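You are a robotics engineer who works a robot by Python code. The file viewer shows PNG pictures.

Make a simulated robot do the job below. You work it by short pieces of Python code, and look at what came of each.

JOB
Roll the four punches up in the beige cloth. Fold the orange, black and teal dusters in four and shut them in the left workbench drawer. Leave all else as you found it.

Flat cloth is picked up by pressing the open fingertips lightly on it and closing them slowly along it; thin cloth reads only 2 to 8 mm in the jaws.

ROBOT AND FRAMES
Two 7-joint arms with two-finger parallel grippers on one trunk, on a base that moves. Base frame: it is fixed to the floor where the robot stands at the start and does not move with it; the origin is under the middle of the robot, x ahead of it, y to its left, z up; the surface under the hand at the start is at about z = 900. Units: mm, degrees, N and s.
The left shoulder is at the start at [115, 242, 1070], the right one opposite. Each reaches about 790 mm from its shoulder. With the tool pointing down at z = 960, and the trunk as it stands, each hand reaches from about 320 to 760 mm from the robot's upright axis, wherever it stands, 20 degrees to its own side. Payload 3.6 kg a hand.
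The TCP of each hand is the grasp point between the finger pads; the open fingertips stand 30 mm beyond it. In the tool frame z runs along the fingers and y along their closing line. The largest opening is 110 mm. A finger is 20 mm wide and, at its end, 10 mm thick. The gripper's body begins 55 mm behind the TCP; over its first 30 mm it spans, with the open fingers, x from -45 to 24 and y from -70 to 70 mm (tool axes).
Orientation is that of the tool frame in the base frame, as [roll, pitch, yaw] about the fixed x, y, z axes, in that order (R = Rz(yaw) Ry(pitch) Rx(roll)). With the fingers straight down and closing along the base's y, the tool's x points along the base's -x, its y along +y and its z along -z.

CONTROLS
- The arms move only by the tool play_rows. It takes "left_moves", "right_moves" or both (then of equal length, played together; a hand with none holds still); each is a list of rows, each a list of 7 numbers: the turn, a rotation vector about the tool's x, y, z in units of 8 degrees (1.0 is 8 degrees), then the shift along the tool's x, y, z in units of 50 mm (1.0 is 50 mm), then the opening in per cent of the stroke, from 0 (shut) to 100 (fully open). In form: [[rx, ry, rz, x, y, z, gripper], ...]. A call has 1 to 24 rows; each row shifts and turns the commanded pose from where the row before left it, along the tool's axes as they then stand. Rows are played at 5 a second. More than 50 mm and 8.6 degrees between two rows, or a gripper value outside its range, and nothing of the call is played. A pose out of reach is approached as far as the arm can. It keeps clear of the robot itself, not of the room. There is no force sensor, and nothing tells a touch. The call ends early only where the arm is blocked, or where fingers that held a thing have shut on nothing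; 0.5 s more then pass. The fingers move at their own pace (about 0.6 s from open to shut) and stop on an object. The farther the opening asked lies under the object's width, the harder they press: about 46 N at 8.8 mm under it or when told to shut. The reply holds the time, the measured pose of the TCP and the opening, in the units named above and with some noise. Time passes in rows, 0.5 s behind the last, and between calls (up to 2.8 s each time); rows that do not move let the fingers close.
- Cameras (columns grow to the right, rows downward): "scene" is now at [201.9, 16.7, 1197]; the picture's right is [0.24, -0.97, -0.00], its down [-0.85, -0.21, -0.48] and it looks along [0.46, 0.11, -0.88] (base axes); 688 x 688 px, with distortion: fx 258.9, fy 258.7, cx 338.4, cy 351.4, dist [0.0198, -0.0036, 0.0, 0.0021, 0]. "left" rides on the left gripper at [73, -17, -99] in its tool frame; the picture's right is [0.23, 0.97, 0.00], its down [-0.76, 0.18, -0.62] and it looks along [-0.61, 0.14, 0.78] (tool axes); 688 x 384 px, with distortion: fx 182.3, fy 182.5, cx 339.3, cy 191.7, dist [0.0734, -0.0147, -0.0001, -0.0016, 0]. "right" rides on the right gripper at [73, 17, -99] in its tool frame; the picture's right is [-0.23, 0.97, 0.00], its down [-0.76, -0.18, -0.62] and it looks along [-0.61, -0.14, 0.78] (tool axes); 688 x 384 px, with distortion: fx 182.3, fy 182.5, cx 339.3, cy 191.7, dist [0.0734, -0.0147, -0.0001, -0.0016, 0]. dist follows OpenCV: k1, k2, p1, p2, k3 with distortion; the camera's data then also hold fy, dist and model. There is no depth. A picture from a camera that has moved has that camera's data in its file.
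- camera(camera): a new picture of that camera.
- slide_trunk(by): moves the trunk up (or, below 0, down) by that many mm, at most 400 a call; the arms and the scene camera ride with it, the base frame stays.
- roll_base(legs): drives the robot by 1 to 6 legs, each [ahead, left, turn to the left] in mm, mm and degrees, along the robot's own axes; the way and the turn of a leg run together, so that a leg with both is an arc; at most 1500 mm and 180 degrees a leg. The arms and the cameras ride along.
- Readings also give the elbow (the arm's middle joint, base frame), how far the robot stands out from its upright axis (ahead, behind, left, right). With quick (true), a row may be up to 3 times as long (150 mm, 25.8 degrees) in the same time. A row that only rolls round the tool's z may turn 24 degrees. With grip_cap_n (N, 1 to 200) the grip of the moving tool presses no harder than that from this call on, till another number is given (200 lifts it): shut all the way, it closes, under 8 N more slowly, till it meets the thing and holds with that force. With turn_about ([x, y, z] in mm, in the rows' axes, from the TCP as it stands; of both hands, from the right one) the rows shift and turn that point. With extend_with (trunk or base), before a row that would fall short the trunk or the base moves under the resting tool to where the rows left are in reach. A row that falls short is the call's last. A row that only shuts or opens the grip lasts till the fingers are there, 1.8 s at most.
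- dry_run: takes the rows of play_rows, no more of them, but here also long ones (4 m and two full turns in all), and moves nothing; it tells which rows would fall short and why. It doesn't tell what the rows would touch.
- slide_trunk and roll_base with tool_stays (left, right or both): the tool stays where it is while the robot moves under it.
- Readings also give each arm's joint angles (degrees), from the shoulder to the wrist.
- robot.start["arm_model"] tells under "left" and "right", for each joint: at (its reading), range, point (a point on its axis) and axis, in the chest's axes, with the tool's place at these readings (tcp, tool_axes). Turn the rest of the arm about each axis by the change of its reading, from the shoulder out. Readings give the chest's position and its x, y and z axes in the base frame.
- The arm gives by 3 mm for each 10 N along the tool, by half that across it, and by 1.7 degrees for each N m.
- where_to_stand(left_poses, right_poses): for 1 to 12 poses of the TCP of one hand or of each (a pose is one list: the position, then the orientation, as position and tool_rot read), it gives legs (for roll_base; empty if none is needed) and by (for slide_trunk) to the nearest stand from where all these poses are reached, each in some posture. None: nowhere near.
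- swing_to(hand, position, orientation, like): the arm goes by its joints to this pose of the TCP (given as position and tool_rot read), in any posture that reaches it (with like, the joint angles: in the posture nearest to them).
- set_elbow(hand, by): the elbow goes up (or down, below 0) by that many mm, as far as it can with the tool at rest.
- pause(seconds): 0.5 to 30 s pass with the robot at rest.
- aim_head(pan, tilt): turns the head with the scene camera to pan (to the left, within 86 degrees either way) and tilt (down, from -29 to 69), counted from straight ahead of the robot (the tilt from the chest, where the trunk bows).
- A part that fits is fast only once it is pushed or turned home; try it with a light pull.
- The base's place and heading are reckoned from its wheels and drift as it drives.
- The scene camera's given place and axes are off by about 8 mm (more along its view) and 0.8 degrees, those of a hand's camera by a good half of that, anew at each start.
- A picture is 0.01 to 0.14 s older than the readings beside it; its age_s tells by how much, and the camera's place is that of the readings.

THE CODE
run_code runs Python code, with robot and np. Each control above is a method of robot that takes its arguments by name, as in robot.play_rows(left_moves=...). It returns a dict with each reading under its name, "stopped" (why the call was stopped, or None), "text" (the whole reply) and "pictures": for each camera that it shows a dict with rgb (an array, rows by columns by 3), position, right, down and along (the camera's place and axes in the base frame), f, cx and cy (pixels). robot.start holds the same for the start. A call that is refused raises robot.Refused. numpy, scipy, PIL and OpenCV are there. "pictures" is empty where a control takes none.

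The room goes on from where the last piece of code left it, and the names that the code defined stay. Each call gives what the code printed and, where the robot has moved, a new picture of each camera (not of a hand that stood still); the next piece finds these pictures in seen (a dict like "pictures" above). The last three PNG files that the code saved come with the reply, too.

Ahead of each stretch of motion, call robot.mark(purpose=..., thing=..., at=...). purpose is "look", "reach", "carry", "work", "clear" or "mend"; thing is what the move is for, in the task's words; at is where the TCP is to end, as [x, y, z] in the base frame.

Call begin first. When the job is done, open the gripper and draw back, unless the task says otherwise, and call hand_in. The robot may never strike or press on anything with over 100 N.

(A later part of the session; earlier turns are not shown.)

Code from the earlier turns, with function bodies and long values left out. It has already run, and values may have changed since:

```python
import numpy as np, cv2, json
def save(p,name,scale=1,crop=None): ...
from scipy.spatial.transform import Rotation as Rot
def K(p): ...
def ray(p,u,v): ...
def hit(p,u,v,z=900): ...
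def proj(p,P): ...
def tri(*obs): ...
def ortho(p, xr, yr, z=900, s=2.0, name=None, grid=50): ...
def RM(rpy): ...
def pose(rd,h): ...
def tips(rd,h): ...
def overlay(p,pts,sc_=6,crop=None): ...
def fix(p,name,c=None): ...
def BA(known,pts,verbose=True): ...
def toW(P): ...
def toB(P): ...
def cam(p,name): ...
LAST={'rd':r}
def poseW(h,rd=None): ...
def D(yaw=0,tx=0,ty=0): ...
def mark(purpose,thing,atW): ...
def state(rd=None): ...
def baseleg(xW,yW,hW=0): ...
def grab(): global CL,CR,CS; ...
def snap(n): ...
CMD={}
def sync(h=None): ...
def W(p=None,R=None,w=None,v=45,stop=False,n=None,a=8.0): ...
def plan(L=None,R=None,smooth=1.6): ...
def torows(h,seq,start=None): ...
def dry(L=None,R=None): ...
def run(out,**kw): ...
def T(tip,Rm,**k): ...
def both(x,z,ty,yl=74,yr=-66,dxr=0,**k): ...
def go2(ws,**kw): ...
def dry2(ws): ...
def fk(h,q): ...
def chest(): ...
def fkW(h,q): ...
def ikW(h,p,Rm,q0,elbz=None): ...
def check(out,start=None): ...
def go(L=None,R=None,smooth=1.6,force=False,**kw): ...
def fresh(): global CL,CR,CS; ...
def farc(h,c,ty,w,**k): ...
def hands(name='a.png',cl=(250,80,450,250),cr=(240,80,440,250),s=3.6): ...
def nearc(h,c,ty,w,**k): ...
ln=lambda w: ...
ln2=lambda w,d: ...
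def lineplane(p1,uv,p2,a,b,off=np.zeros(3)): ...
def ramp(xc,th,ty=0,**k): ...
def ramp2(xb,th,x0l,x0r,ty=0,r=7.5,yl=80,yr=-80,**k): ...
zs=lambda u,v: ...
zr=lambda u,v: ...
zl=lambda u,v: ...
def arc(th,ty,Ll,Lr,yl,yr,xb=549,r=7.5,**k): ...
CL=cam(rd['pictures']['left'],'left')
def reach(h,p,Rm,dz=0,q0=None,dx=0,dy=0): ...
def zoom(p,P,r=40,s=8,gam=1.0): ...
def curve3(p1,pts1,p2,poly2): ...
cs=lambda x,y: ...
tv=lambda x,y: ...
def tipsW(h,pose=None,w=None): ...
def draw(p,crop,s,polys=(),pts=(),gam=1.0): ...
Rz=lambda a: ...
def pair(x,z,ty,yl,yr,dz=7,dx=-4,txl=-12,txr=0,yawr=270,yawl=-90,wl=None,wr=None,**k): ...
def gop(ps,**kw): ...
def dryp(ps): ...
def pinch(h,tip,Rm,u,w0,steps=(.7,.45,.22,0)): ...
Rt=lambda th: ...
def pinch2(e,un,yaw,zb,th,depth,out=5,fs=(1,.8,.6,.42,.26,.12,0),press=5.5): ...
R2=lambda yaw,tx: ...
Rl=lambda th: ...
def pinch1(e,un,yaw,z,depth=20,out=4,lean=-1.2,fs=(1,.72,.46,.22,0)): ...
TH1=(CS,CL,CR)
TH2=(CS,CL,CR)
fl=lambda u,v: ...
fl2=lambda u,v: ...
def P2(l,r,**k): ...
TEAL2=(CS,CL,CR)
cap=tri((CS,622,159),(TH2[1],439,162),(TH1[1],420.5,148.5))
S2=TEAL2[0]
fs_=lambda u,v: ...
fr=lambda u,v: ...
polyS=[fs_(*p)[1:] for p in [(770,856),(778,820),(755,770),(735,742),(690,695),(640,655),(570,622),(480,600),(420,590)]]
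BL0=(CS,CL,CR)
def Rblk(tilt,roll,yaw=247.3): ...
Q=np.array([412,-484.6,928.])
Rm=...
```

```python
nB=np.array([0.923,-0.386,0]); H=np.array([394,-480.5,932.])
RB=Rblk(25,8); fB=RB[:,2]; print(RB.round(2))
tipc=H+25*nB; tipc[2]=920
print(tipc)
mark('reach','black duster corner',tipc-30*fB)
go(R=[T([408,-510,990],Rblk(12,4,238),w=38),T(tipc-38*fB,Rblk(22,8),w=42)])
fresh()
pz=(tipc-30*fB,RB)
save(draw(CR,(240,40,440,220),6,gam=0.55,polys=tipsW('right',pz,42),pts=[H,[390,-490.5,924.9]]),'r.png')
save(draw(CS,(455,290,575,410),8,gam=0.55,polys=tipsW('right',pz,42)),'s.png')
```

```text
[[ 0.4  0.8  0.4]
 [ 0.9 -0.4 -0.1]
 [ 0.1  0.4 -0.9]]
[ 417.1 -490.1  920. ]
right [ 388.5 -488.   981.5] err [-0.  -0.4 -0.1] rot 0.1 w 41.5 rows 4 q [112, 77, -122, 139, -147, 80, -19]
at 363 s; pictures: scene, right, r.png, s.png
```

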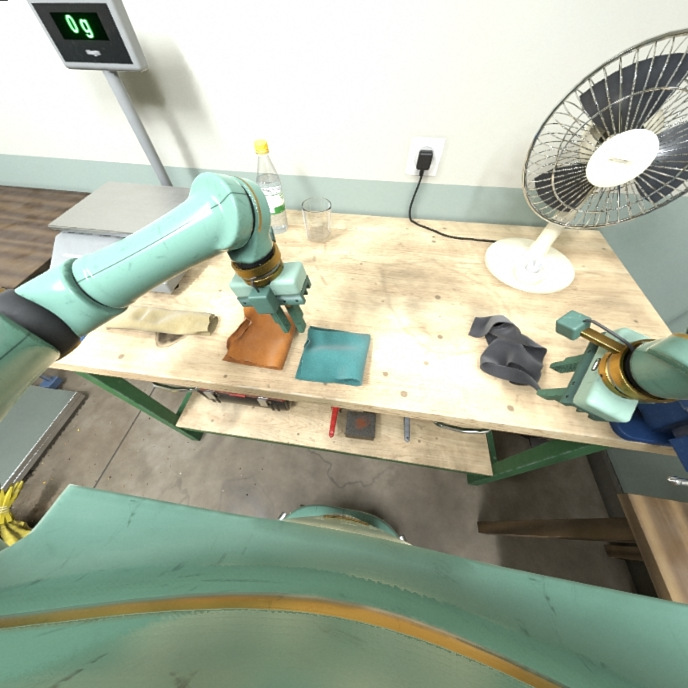

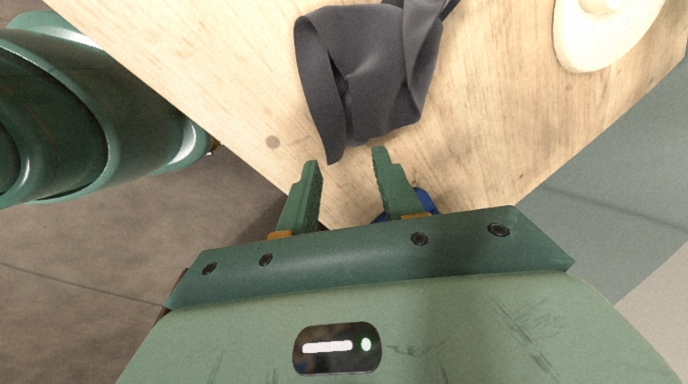

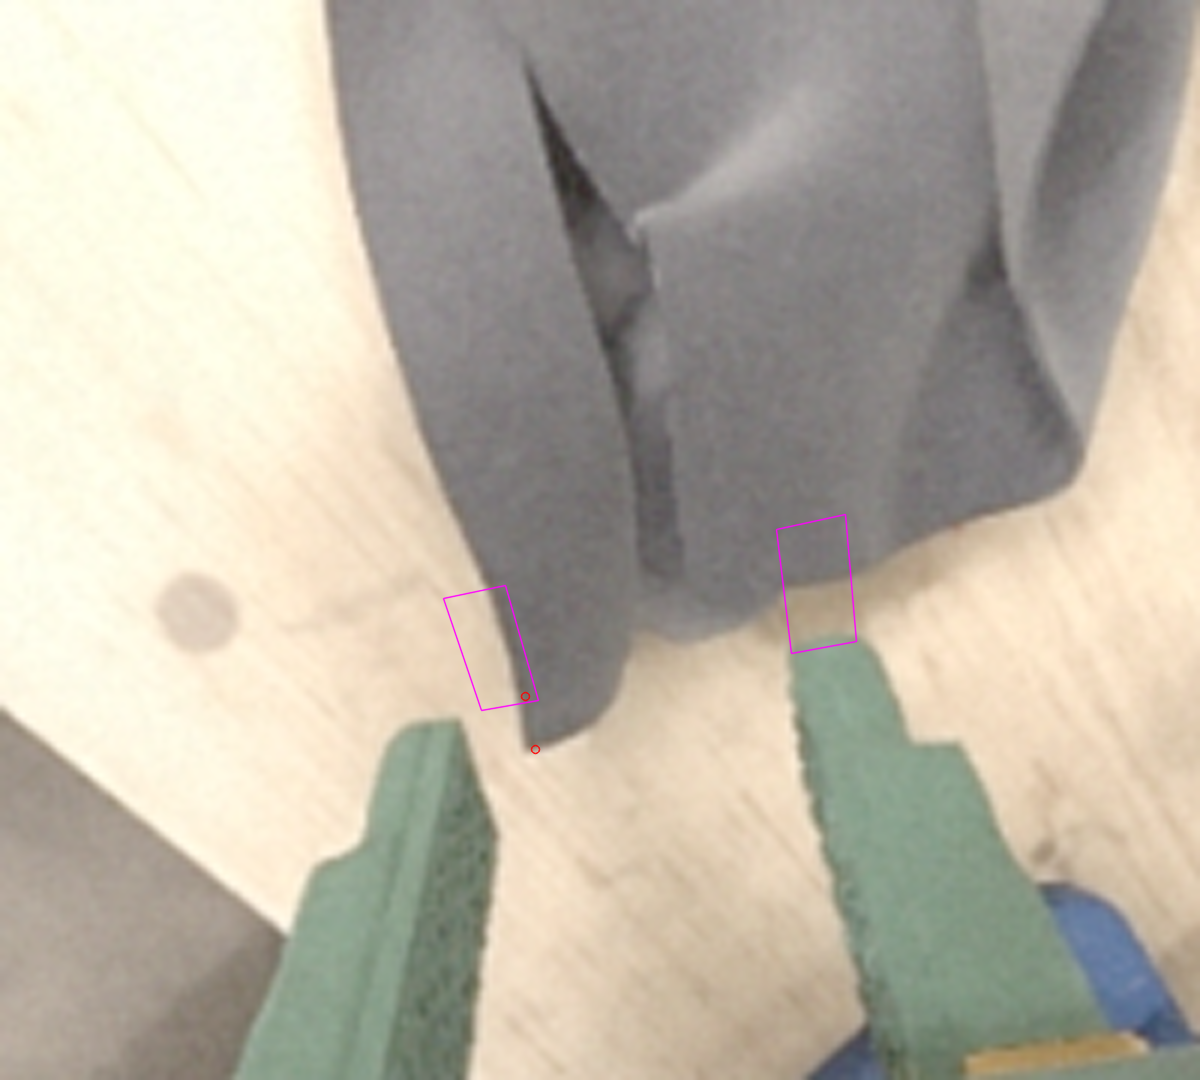

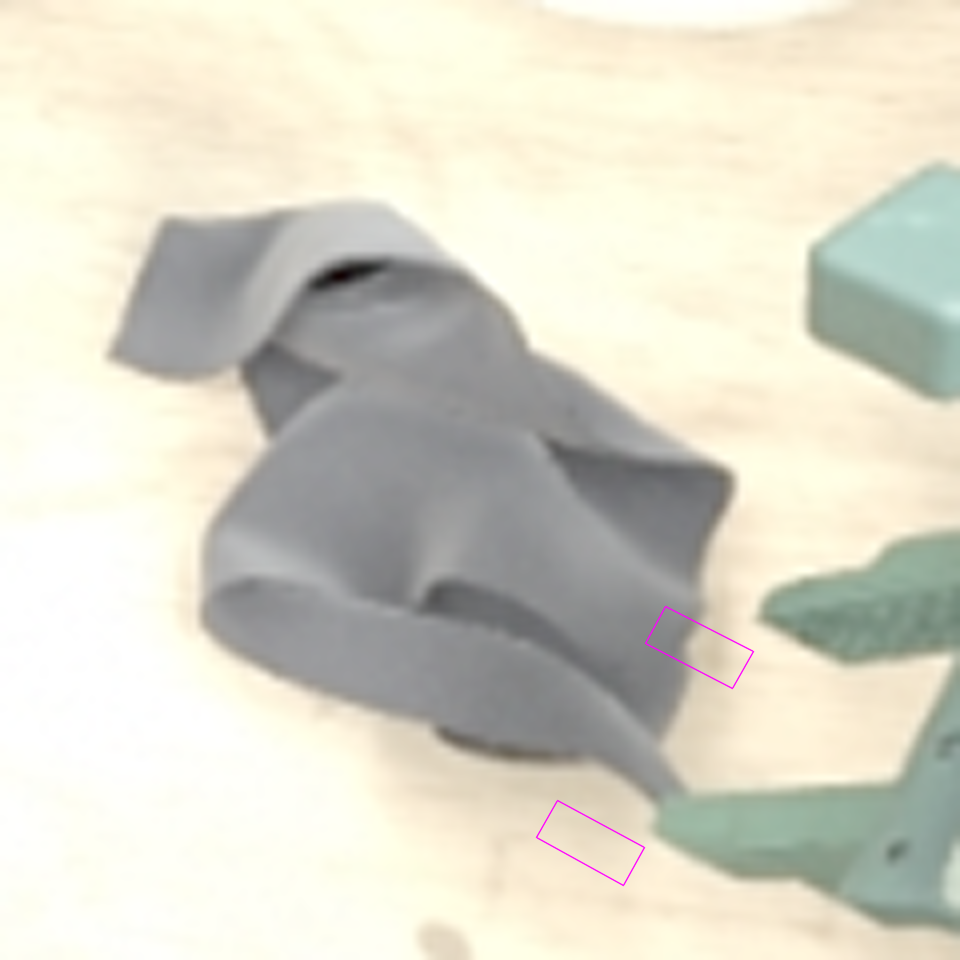

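```python
t0=H+19*nB; t0[2]=919
go(R=[T(t0-20*fB-2*nB,Rblk(24,8),w=38,v=18),T(t0,RB,w=36,v=10)])
fresh()
save(draw(CR,(260,70,420,220),7,gam=0.55),'r.png')
save(draw(CS,(475,320,595,420),8,gam=0.55),'s.png')
```

```text
right [ 397.8 -487.1  945.4] err [-0.6 -0.7 -0.5] rot 0.4 w 37.6 rows 4 q [107, 73, -127, 136, -157, 74, -10]
at 364 s; pictures: scene, right, r.png, s.png
```

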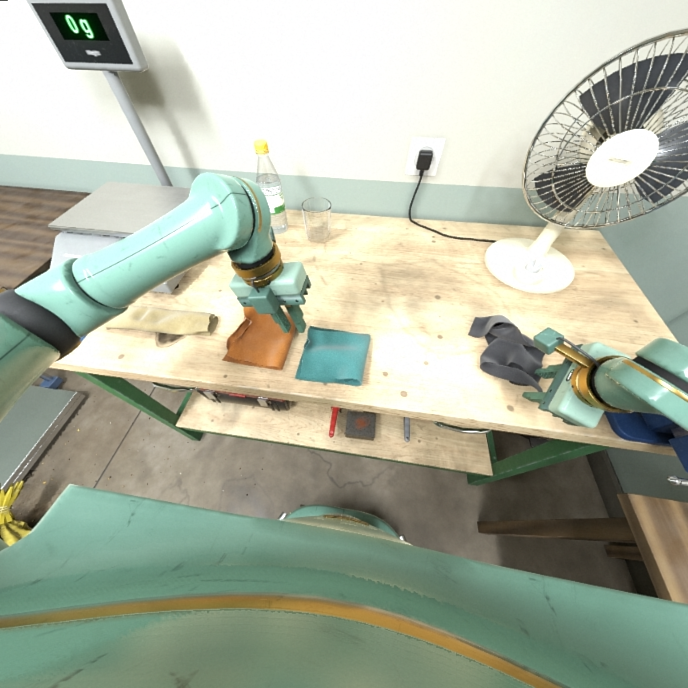

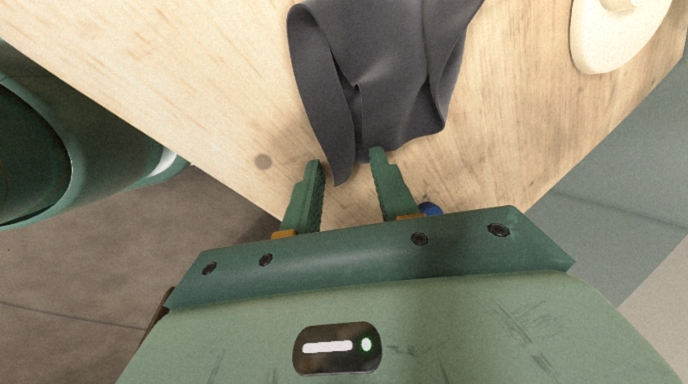

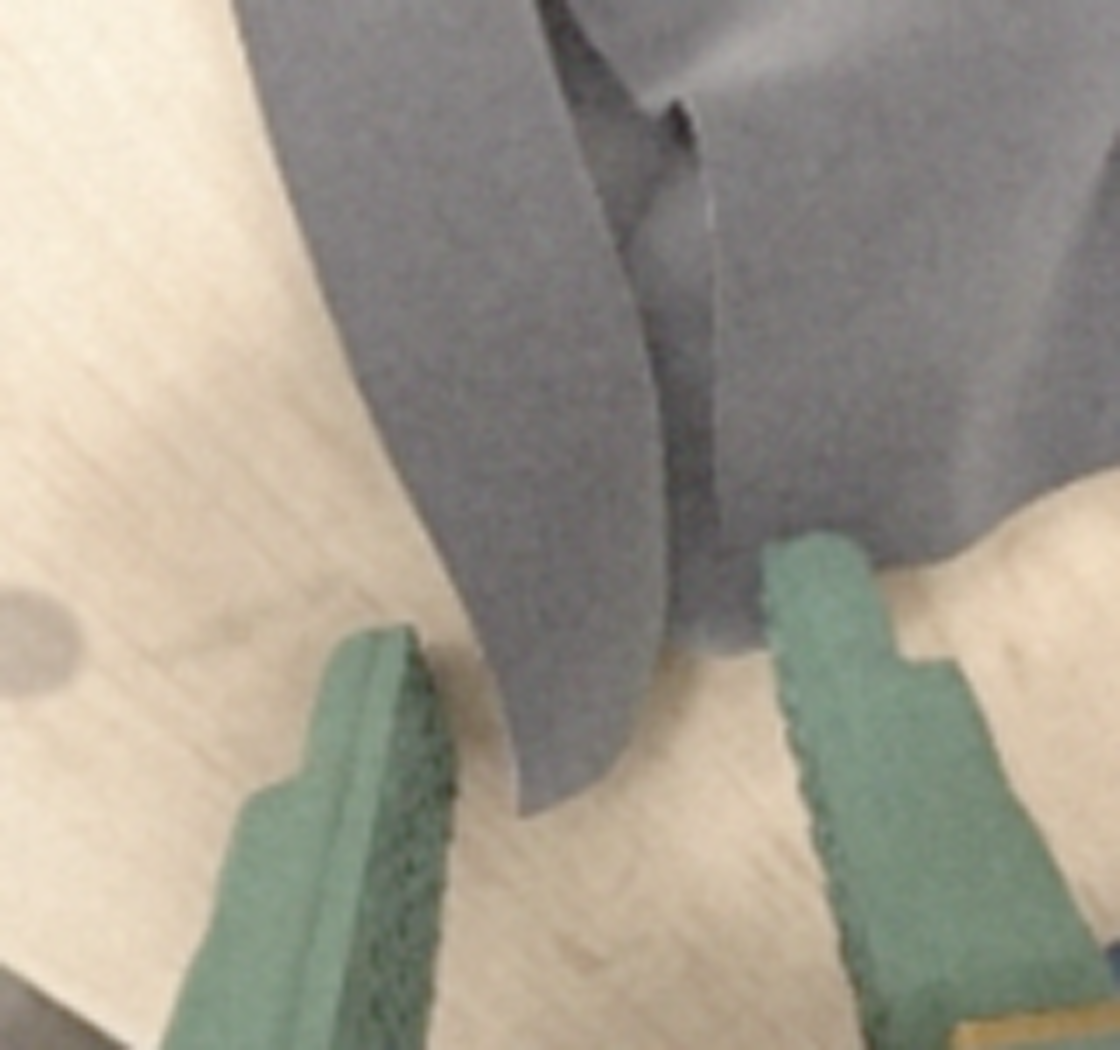

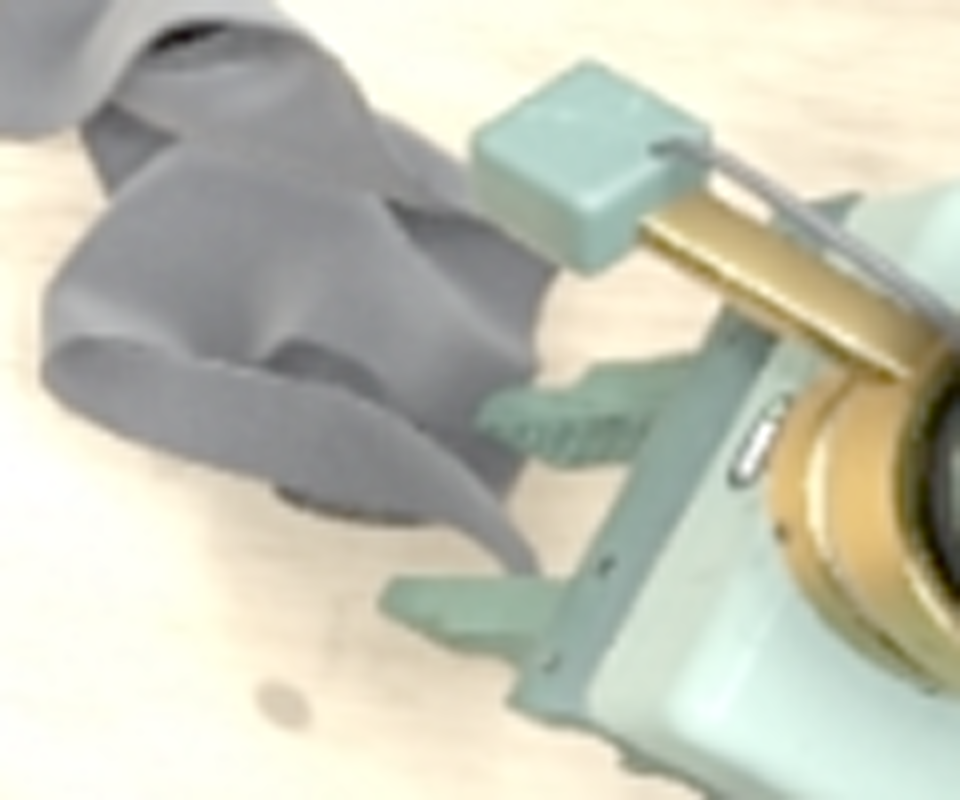

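```python
fr2=lambda u,v:(CR,260+u/7-.5,70+v/7-.5)
R0v=BL0[2]; fr0=lambda u,v:(R0v,215+u/7-.5,v/7-.5)
p,Rm=poseW('right')
K,res=tri(fr2(522,818),fr0(552,790)); print(K,res,(Rm.T@(K-p)).round(1))
poly=[fr0(*q)[1:] for q in [(552,790),(490,735),(420,665),(350,570),(290,460),(220,310),(150,150),(90,5)]]
for X in curve3(CR,[fr2(*q)[1:] for q in [(518,750),(500,680),(460,590),(400,470),(340,330)]],R0v,poly): print('near',X.round(1),(Rm.T@(X[:3]-p)).round(1))
poly=[fr0(*q)[1:] for q in [(552,790),(600,755),(630,710),(638,660),(610,605),(560,560),(480,440),(400,320),(330,200),(270,20)]]
for X in curve3(CR,[fr2(*q)[1:] for q in [(565,800),(600,775),(635,720),(662,630),(668,520),(658,400),(620,250)]],R0v,poly): print('far',X.round(1),(Rm.T@(X[:3]-p)).round(1))
```

```text
[ 390.3 -491.1  925.6] [1.2, 1.2] [ -9.4 -12.7  14.6]
Traceback (most recent call last):
  File "code210", line 6, in <module>
    for X in curve3(CR,[fr2(*q)[1:] for q in [(518,750),(500,680),(460,590),(400,470),(340,330)]],R0v,poly): print('near',X.round(1),(Rm.T@(X[:3]-p)).round(1))
             ~~~~~~^^^^^^^^^^^^^^^^^^^^^^^^^^^^^^^^^^^^^^^^^^^^^^^^^^^^^^^^^^^^^^^^^^^^^^^^^^^^^^^^^^^^^^^^
  File "code90", line 6, in curve3
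    o,d=ray(p1,*uv); ts=np.arange(40,900,0.5); P=o+ts[:,None]*d; ok=P[:,2]>885; P=P[ok]
        ~~~^^^^^^^^
  File "code2", line 5, in ray
    n=cv2.undistortPoints(np.array([[[u,v]]],float),K(p),np.array(p['dist'],float),criteria=(3,50,1e-9)) if False else cv2.undistortPointsIter(np.array([[[u,v]]],float),K(p),np.array(p['dist'],float),None,None,(3,60,1e-10))
                                                                                                                                                                         ~^^^
TypeError: 'numpy.ndarray' object is not callable
at 364 s; pictures: none, as the robot has not moved
```

```python
Kc=K
print(CR.keys())
def K(p): return np.array([[p['f'],0,p['cx']],[0,p.get('fy',p['f']),p['cy']],[0,0,1.]])
print(tri(fr2(522,818),fr0(552,790)))
poly=[fr0(*q)[1:] for q in [(552,790),(490,735),(420,665),(350,570),(290,460),(220,310),(150,150),(90,5)]]
for X in curve3(CR,[fr2(*q)[1:] for q in [(518,750),(500,680),(460,590),(400,470),(340,330)]],R0v,poly): print('near',X.round(1),(Rm.T@(X[:3]-p)).round(1))
poly=[fr0(*q)[1:] for q in [(552,790),(600,755),(630,710),(638,660),(610,605),(560,560),(480,440),(400,320),(330,200),(270,20)]]
for X in curve3(CR,[fr2(*q)[1:] for q in [(565,800),(600,775),(635,720),(662,630),(668,520),(658,400),(620,250)]],R0v,poly): print('far',X.round(1),(Rm.T@(X[:3]-p)).round(1))
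```

```text
dict_keys(['position', 'right', 'down', 'along', 'f', 'cx', 'cy', 'fy', 'dist', 'model', 'age_s', 'rgb'])
(array([ 390.3, -491.1,  925.6]), [1.2, 1.2])
near [ 395.8 -478.1  937.     0.1] [ 6.2 -8.8  6.2]
near [ 398.9 -470.1  940.5    0.2] [15.2 -8.1  4.1]
near [ 401.8 -462.2  938.5    0. ] [23.3 -9.8  6.9]
near [ 405.4 -452.5  933.6    0.1] [ 32.8 -12.9  12.4]
near [ 410.3 -442.3  927.3    0.3] [ 43.1 -15.8  19.7]
far [ 396.2 -495.1  921.3    0. ] [-11.4  -8.1  21.3]
far [ 401.  -495.9  921.4    0.1] [-10.2  -3.8  23.3]
far [ 408.4 -495.   919.9    0.1] [-6.8  1.1 27.9]
far [ 416.5 -487.2  923.8    0.2] [ 4.   6.2 27.6]
far [ 421.8 -474.3  932.9    0.3] [19.1  9.  21.3]
far [ 426.9 -464.   935.6    0.2] [30.8 10.1 20.6]
far [ 431.8 -452.5  935.1    0.3] [43.2  9.1 22.8]
at 364 s; pictures: none, as the robot has not moved
```

```python
yB=RB[:,1]; RB2=Rblk(25,14)
t1=t0-5*fB+2*yB-1*RB[:,0]
go(R=[T(t0-1*fB+1*yB,Rblk(25,10),w=28,n=1),T(t0-3*fB+2*yB,Rblk(25,12),w=19,n=1),T(t1,RB2,w=10,n=1),T(t1,RB2,w=0,n=1),W(n=2)])
fresh()
save(draw(CR,(260,70,420,220),7,gam=0.55),'r.png')
```

```text
right [ 396.1 -490.9  950.4] err [-0.2 -0.4 -0.2] rot 0.2 w 1.9 rows 6 q [106, 79, -125, 137, -155, 68, -10]
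at 367 s; pictures: scene, right, r.png
```

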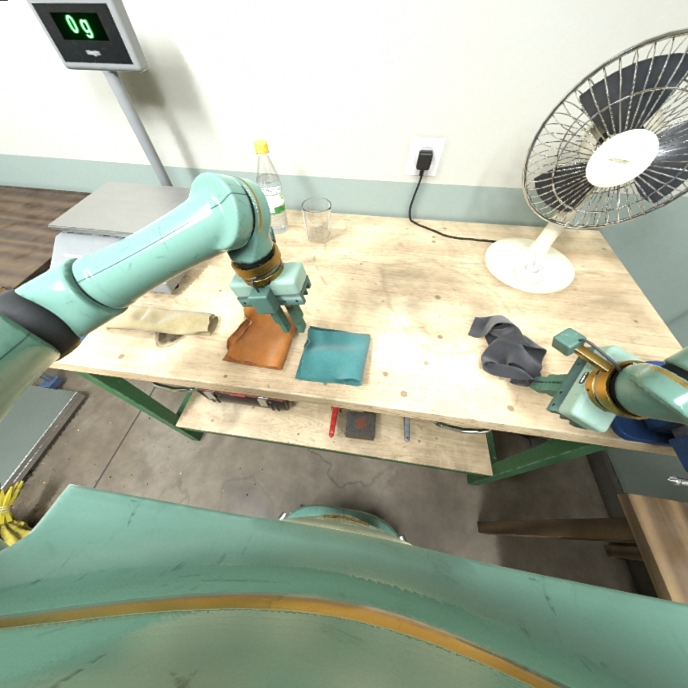

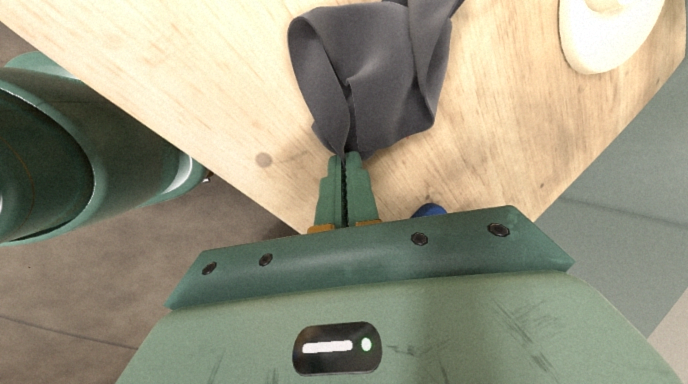

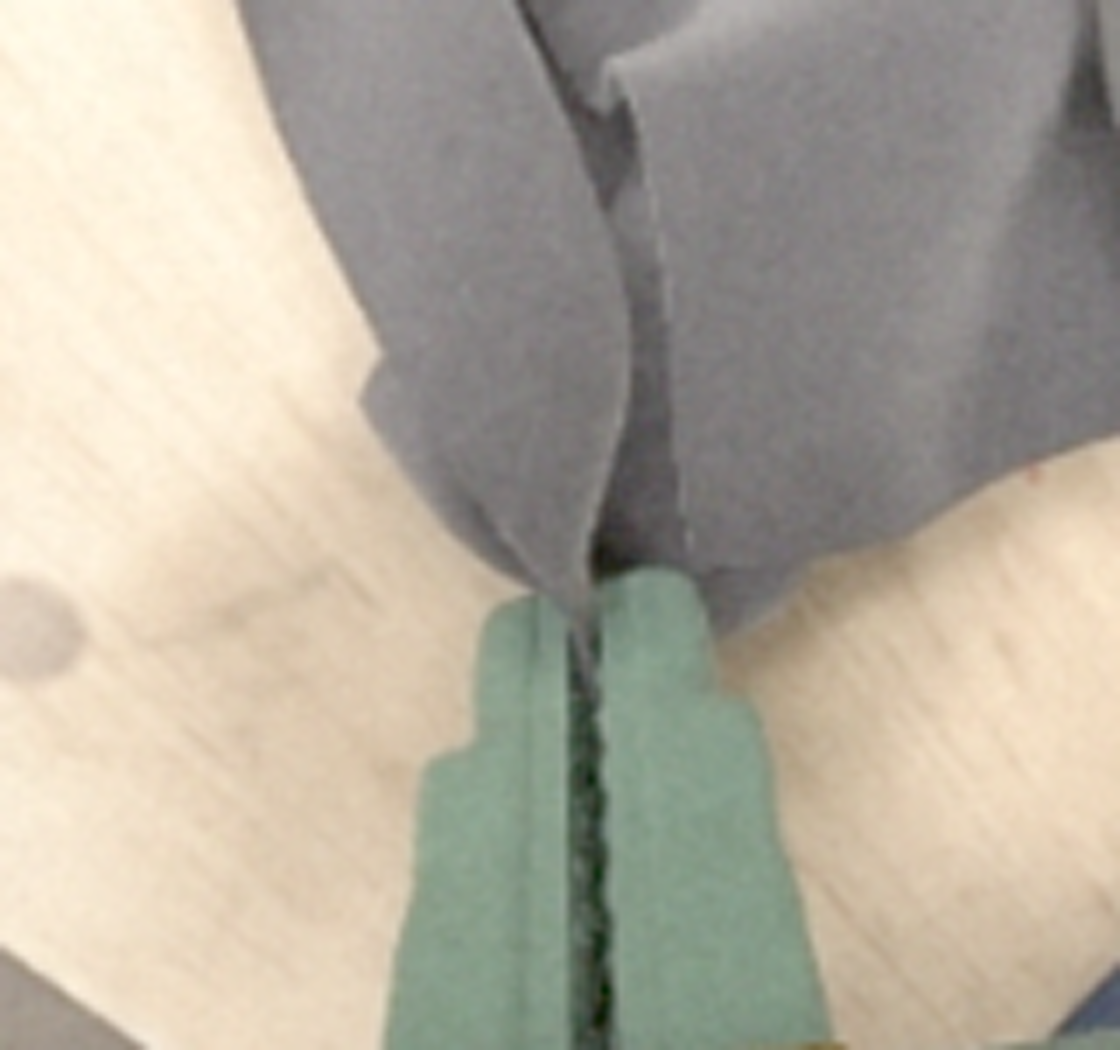

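```python
RLg=Rz(-8)@D(-90,-80)
Lw=[T([452,-45,1020],Rz(-3)@D(-152,-28),w=30),T([472,-55,1065],Rz(-6)@D(-118,-55),w=38),T([485,-70,1095],RLg,w=40)]
Rw=[T([425,-480,1020],Rblk(12,8,254)),T([445,-450,1180],Rblk(4,4,264)),T([455,-420,1320],D(270))]
mark('work','black duster',[455,-420,1350])
go(L=Lw,R=Rw)
leg=baseleg(2,-326,-0.5); print(leg)
r=robot.roll_base(legs=[leg],tool_stays='right'); LAST['rd']=r; print(r['text'][:300]); sync(); state()
fresh()
save(CS,'s.png',3,crop=(250,0,560,400))
save(draw(CL,(265,25,425,240),5,gam=0.5),'l.png')
save(draw(CR,(265,0,425,185),6,gam=0.5),'r.png')
```

```text
left [ 488.9  -39.8 1100.3] err [-0.2  0.9  0.1] rot 0.3 w 40.9 rows 14 q [53, 42, -39, 90, 157, -86, -45]
right [ 454.  -420.1 1350. ] err [-1.  -0.1  0. ] rot 0.3 w 1.9 rows 14 q [151, 34, -116, 78, -101, 137, -102]
[2.5919350653309046, -152.1431873395792, -0.20000000000000018]
t: 374.0
left_position: [429.6, -371.8, 1100.5]
left_tool_rot: [179.0, 80.1, 75.3]
left_gripper_width: 40.9
left_joint angles: [52.8, 42.2, -38.8, 90.3, 156.7, -86.1, -44.9]
left_elbow: [230.2, -48.0, 1069.8]
right_position: [369.6, -594.1, 1349.8]
right_tool_rot: [180.0, -0.1, 84.2]
right_gripper_w
left [ 491.6 -193.1 1100.5] yaw,tx,ty [-129.   -77.4   38.2] w 40.9 q [53, 42, -39, 90, 157, -86, -45] elb [ 261.  109. 1070.]
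right [ 454.4 -420.3 1349.8] yaw,tx,ty [-90.    0.1  -0. ] w 1.9 q [145, 16, -105, 70, -95, 132, -85] elb [ 275. -629. 1446.]
t 374.0 stopped None base [-66.9, -452.1, -6.2] chest [  46. -327. 1225.]
at 375 s; pictures: scene, right, left, s.png, l.png, r.png
```

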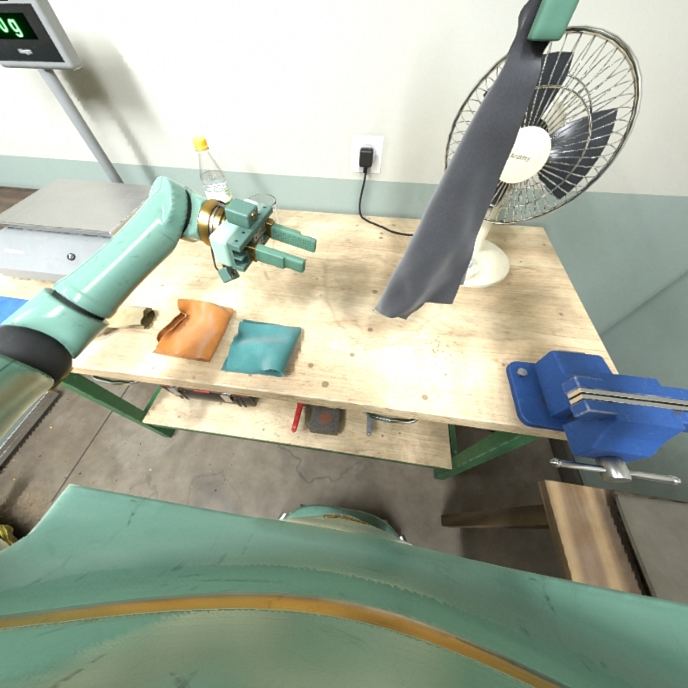

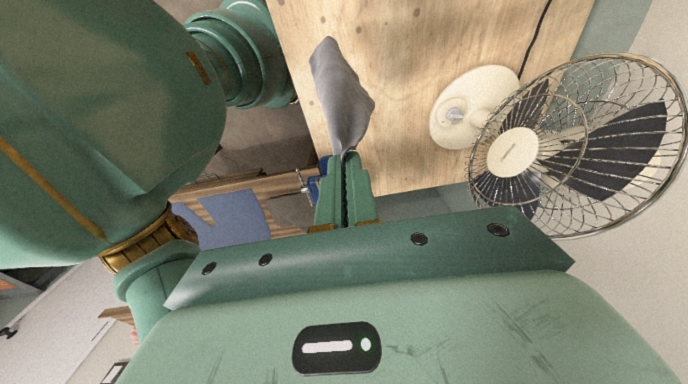

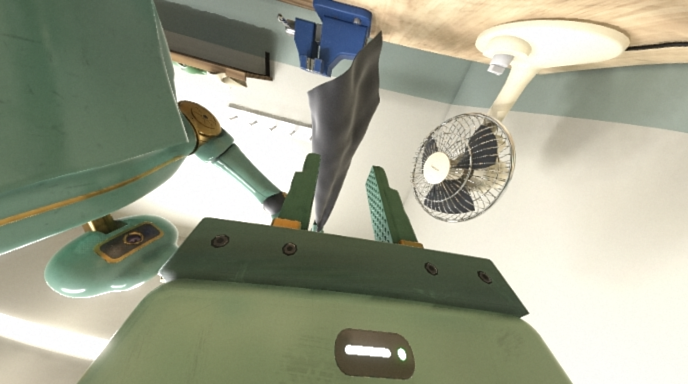

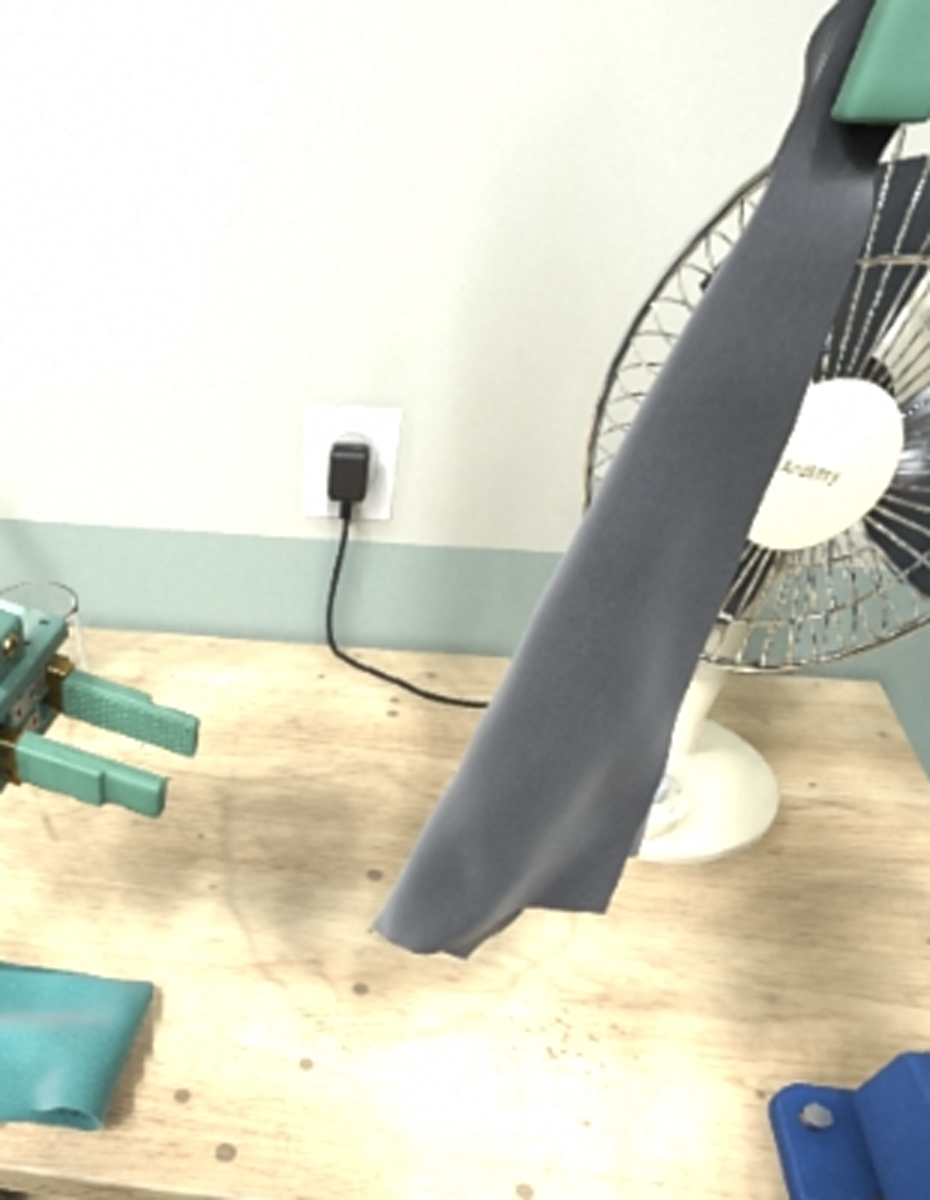

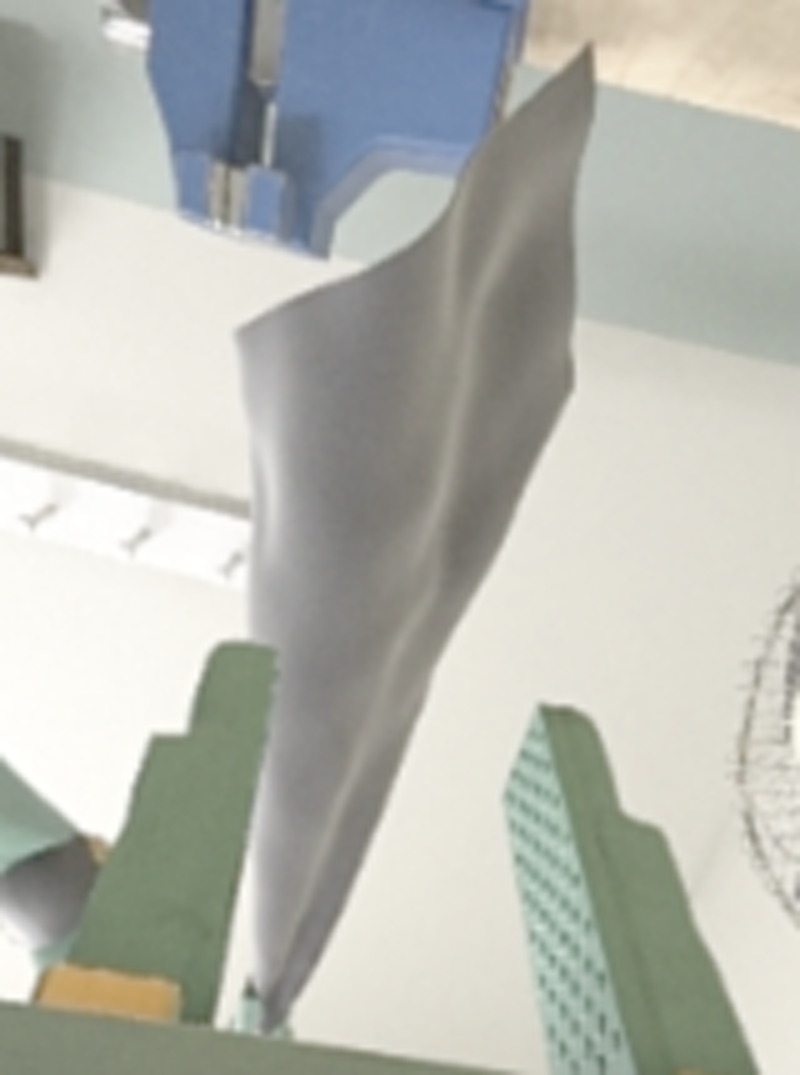

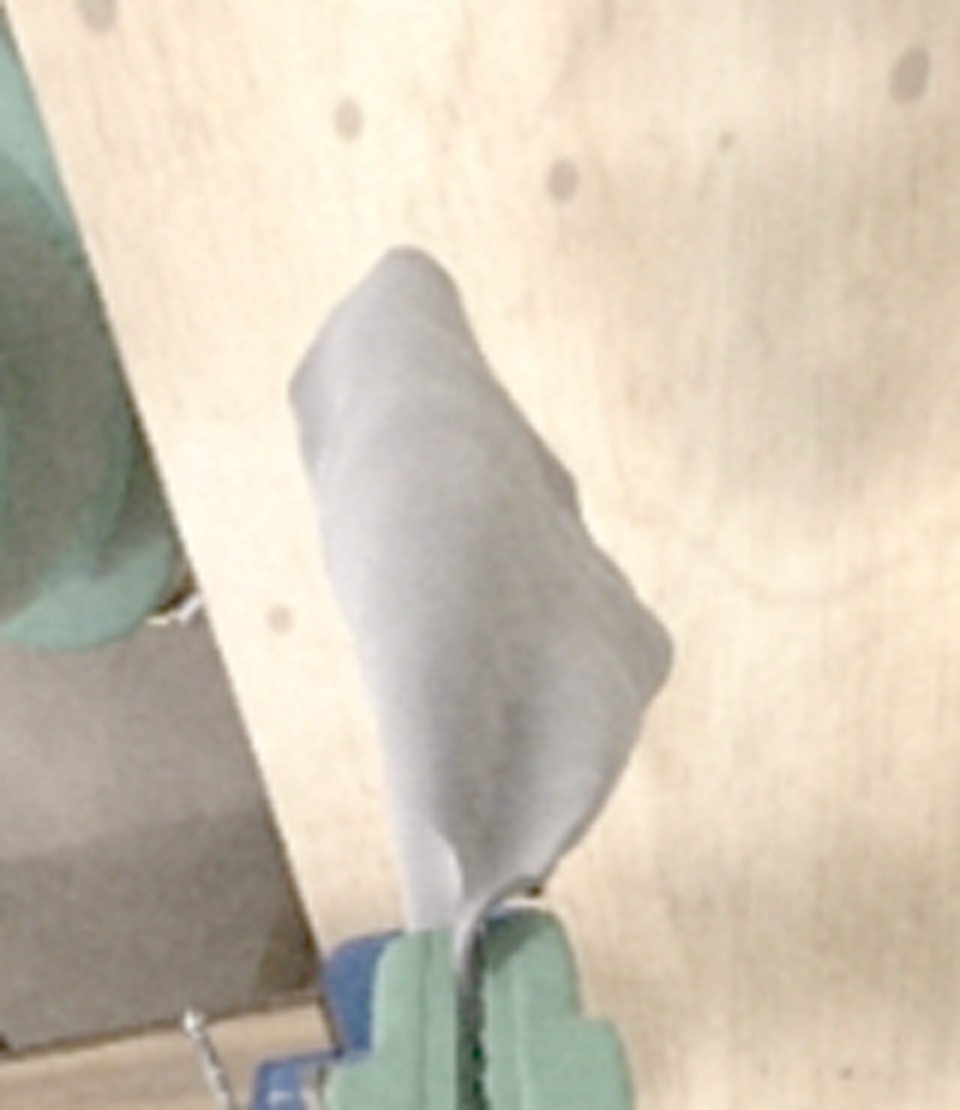

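```python
fresh()
BL1=(CS,CL,CR)
save(draw(CS,(365,200,495,330),8,gam=0.55),'s.png')
save(draw(CL,(295,20,395,170),8,gam=0.5),'l.png')
fs_=lambda u,v:(CS,250+u/3-.5,v/3-.5); fl=lambda u,v:(CL,265+u/5-.5,25+v/5-.5); fr=lambda u,v:(CR,265+u/6-.5,v/6-.5)
print('bottom',tri(fs_(373,928),fl(590,42)))
for s in ((467,957),(608,912),(638,855),(415,950)):
    for l in ((237,335),(572,385),(452,195)):
        print(s,l,tri(fs_(*s),fl(*l)))
G=poseW('right')[0]-[0,0,30]
for s in ((608,912),(638,855),(467,957)):
    o,d=ray(*fs_(*s)); ts=np.arange(300,600,1.); P=o+ts[:,None]*d; rr=np.linalg.norm(P-G,axis=1)
    print(s,[(P[np.argmin(abs(rr-k)+1000*(P[:,0]<380))].round(0).tolist()) for k in (230,250,270)], rr.min())
```

```text
bottom (array([ 494.8, -336.3,  985.1]), [2.4, 2.4])
(467, 957) (237, 335) (array([ 417.4, -381.3, 1052.6]), [2.3, 2.3])
(467, 957) (572, 385) (array([ 490.1, -390.4, 1022.4]), [31.1, 31.1])
(467, 957) (452, 195) (array([ 466.3, -392.2, 1005.2]), [1.9, 1.9])
(608, 912) (237, 335) (array([ 416.1, -437.8, 1068.3]), [20.8, 20.8])
(608, 912) (572, 385) (array([ 508.1, -468.1, 1031.8]), [16.5, 16.5])
(608, 912) (452, 195) (array([ 475.7, -463.2, 1013.3]), [19.4, 19.4])
(638, 855) (237, 335) (array([ 422.5, -442.5, 1080.1]), [34.4, 34.4])
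(638, 855) (572, 385) (array([ 520.5, -479.6, 1043.4]), [0.2, 0.2])
(638, 855) (452, 195) (array([ 484.3, -468.8, 1026.9]), [36.0, 36.0])
(415, 950) (237, 335) (array([ 422.4, -356. , 1050.7]), [0.7, 0.7])
(415, 950) (572, 385) (array([ 488.8, -359.9, 1023. ]), [29.7, 29.7])
(415, 950) (452, 195) (array([ 467.2, -361.9, 1007.6]), [3.4, 3.4])
(608, 912) [[420.0, -437.0, 1093.0], [442.0, -446.0, 1072.0], [463.0, -455.0, 1052.0]] 193.20974169395868
(638, 855) [[461.0, -454.0, 1092.0], [482.0, -463.0, 1075.0], [502.0, -472.0, 1059.0]] 173.3720890911552
(467, 957) [[381.0, -373.0, 1097.0], [395.0, -376.0, 1081.0], [419.0, -382.0, 1055.0]] 222.42895543968027
at 379 s; pictures: s.png, l.png
```

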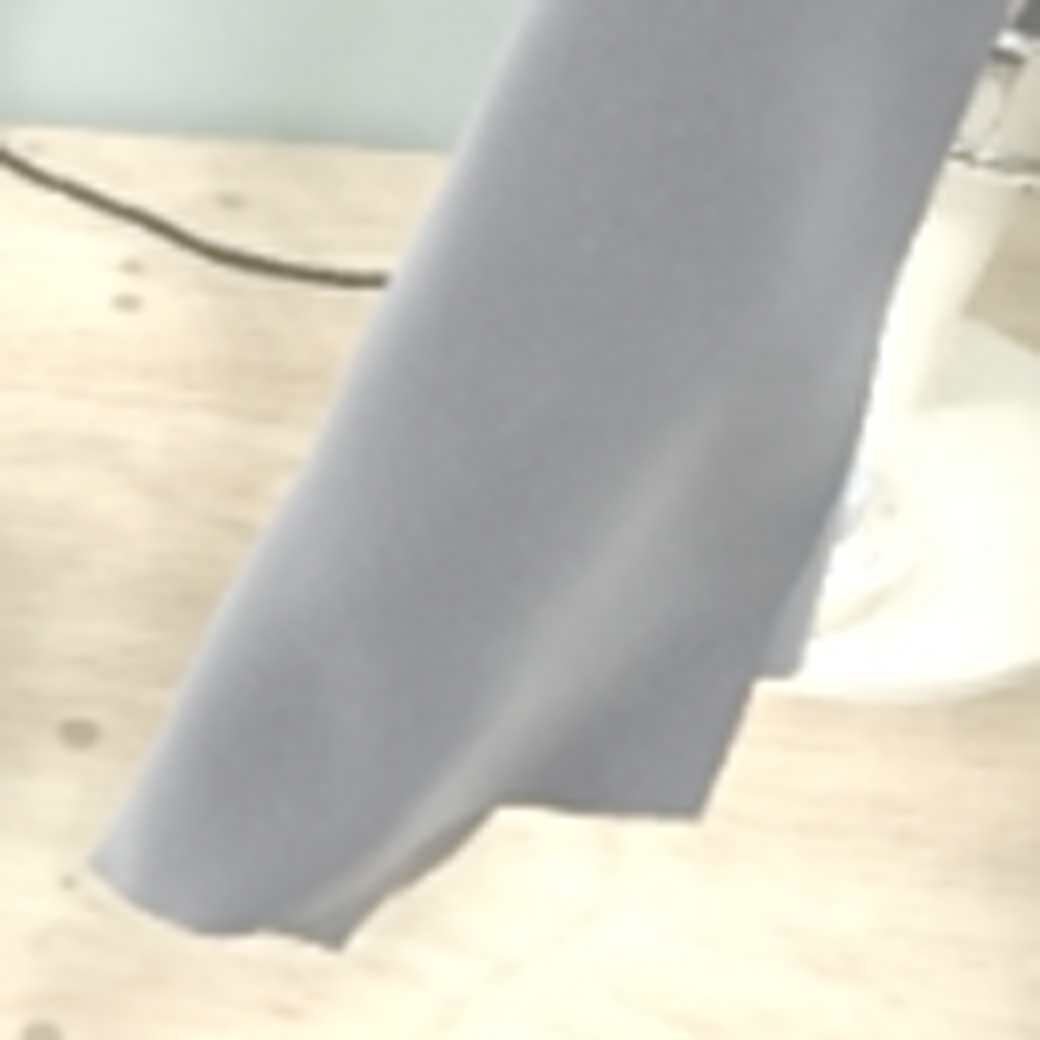

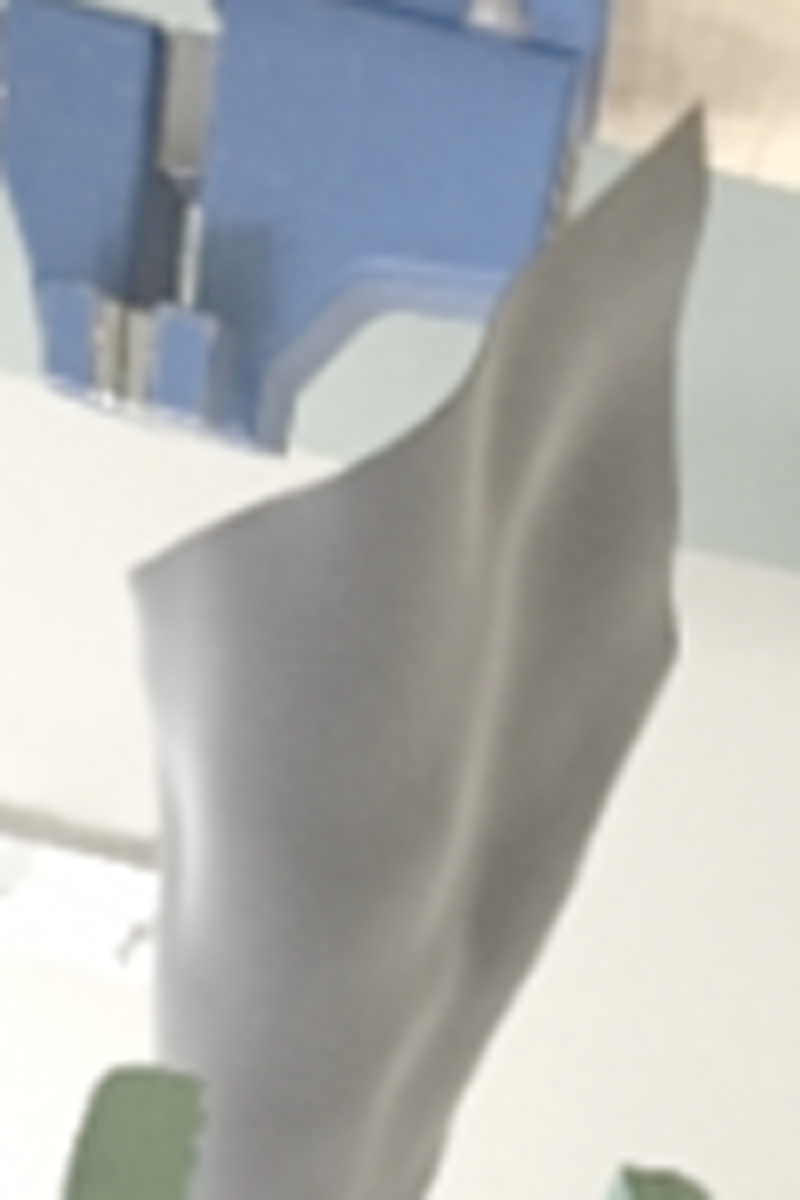

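```python
pr=CMD['right'][0]; Rr=CMD['right'][1]
mark('work','black duster',pr)
go(R=[W(pr,Rz(-20)@Rr,a=10),W(pr,Rz(-90)@Rr,a=17),W(pr,Rz(-150)@Rr,a=17),W(pr,Rz(-170)@Rr,a=8)])
robot.pause(seconds=1.5)
```

```text
right [ 454.2 -420.7 1350.3] err [-0.2 -0.3  0.5] rot 0.2 w 1.9 rows 13 q [142, 16, -100, 70, -102, 137, 84]
at 384 s; pictures: scene, right
```

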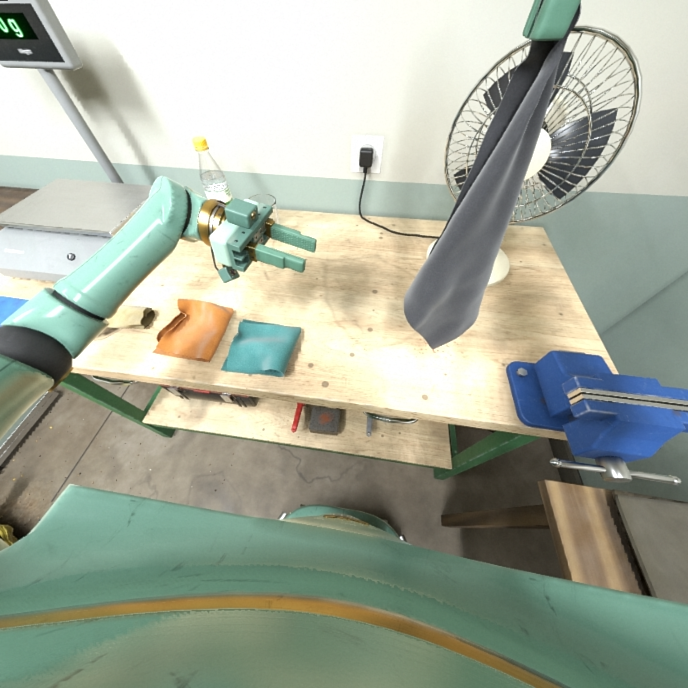

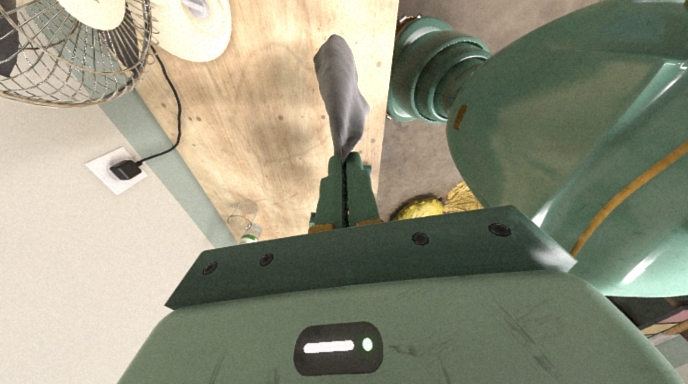

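```python
fresh()
save(draw(CS,(385,100,565,340),5,gam=0.55),'s.png')
save(draw(CL,(255,25,405,240),6,gam=0.5),'l.png')
save(draw(CR,(265,0,425,185),6,gam=0.5),'r.png')
```

```text
at 384 s; pictures: s.png, l.png, r.png
```

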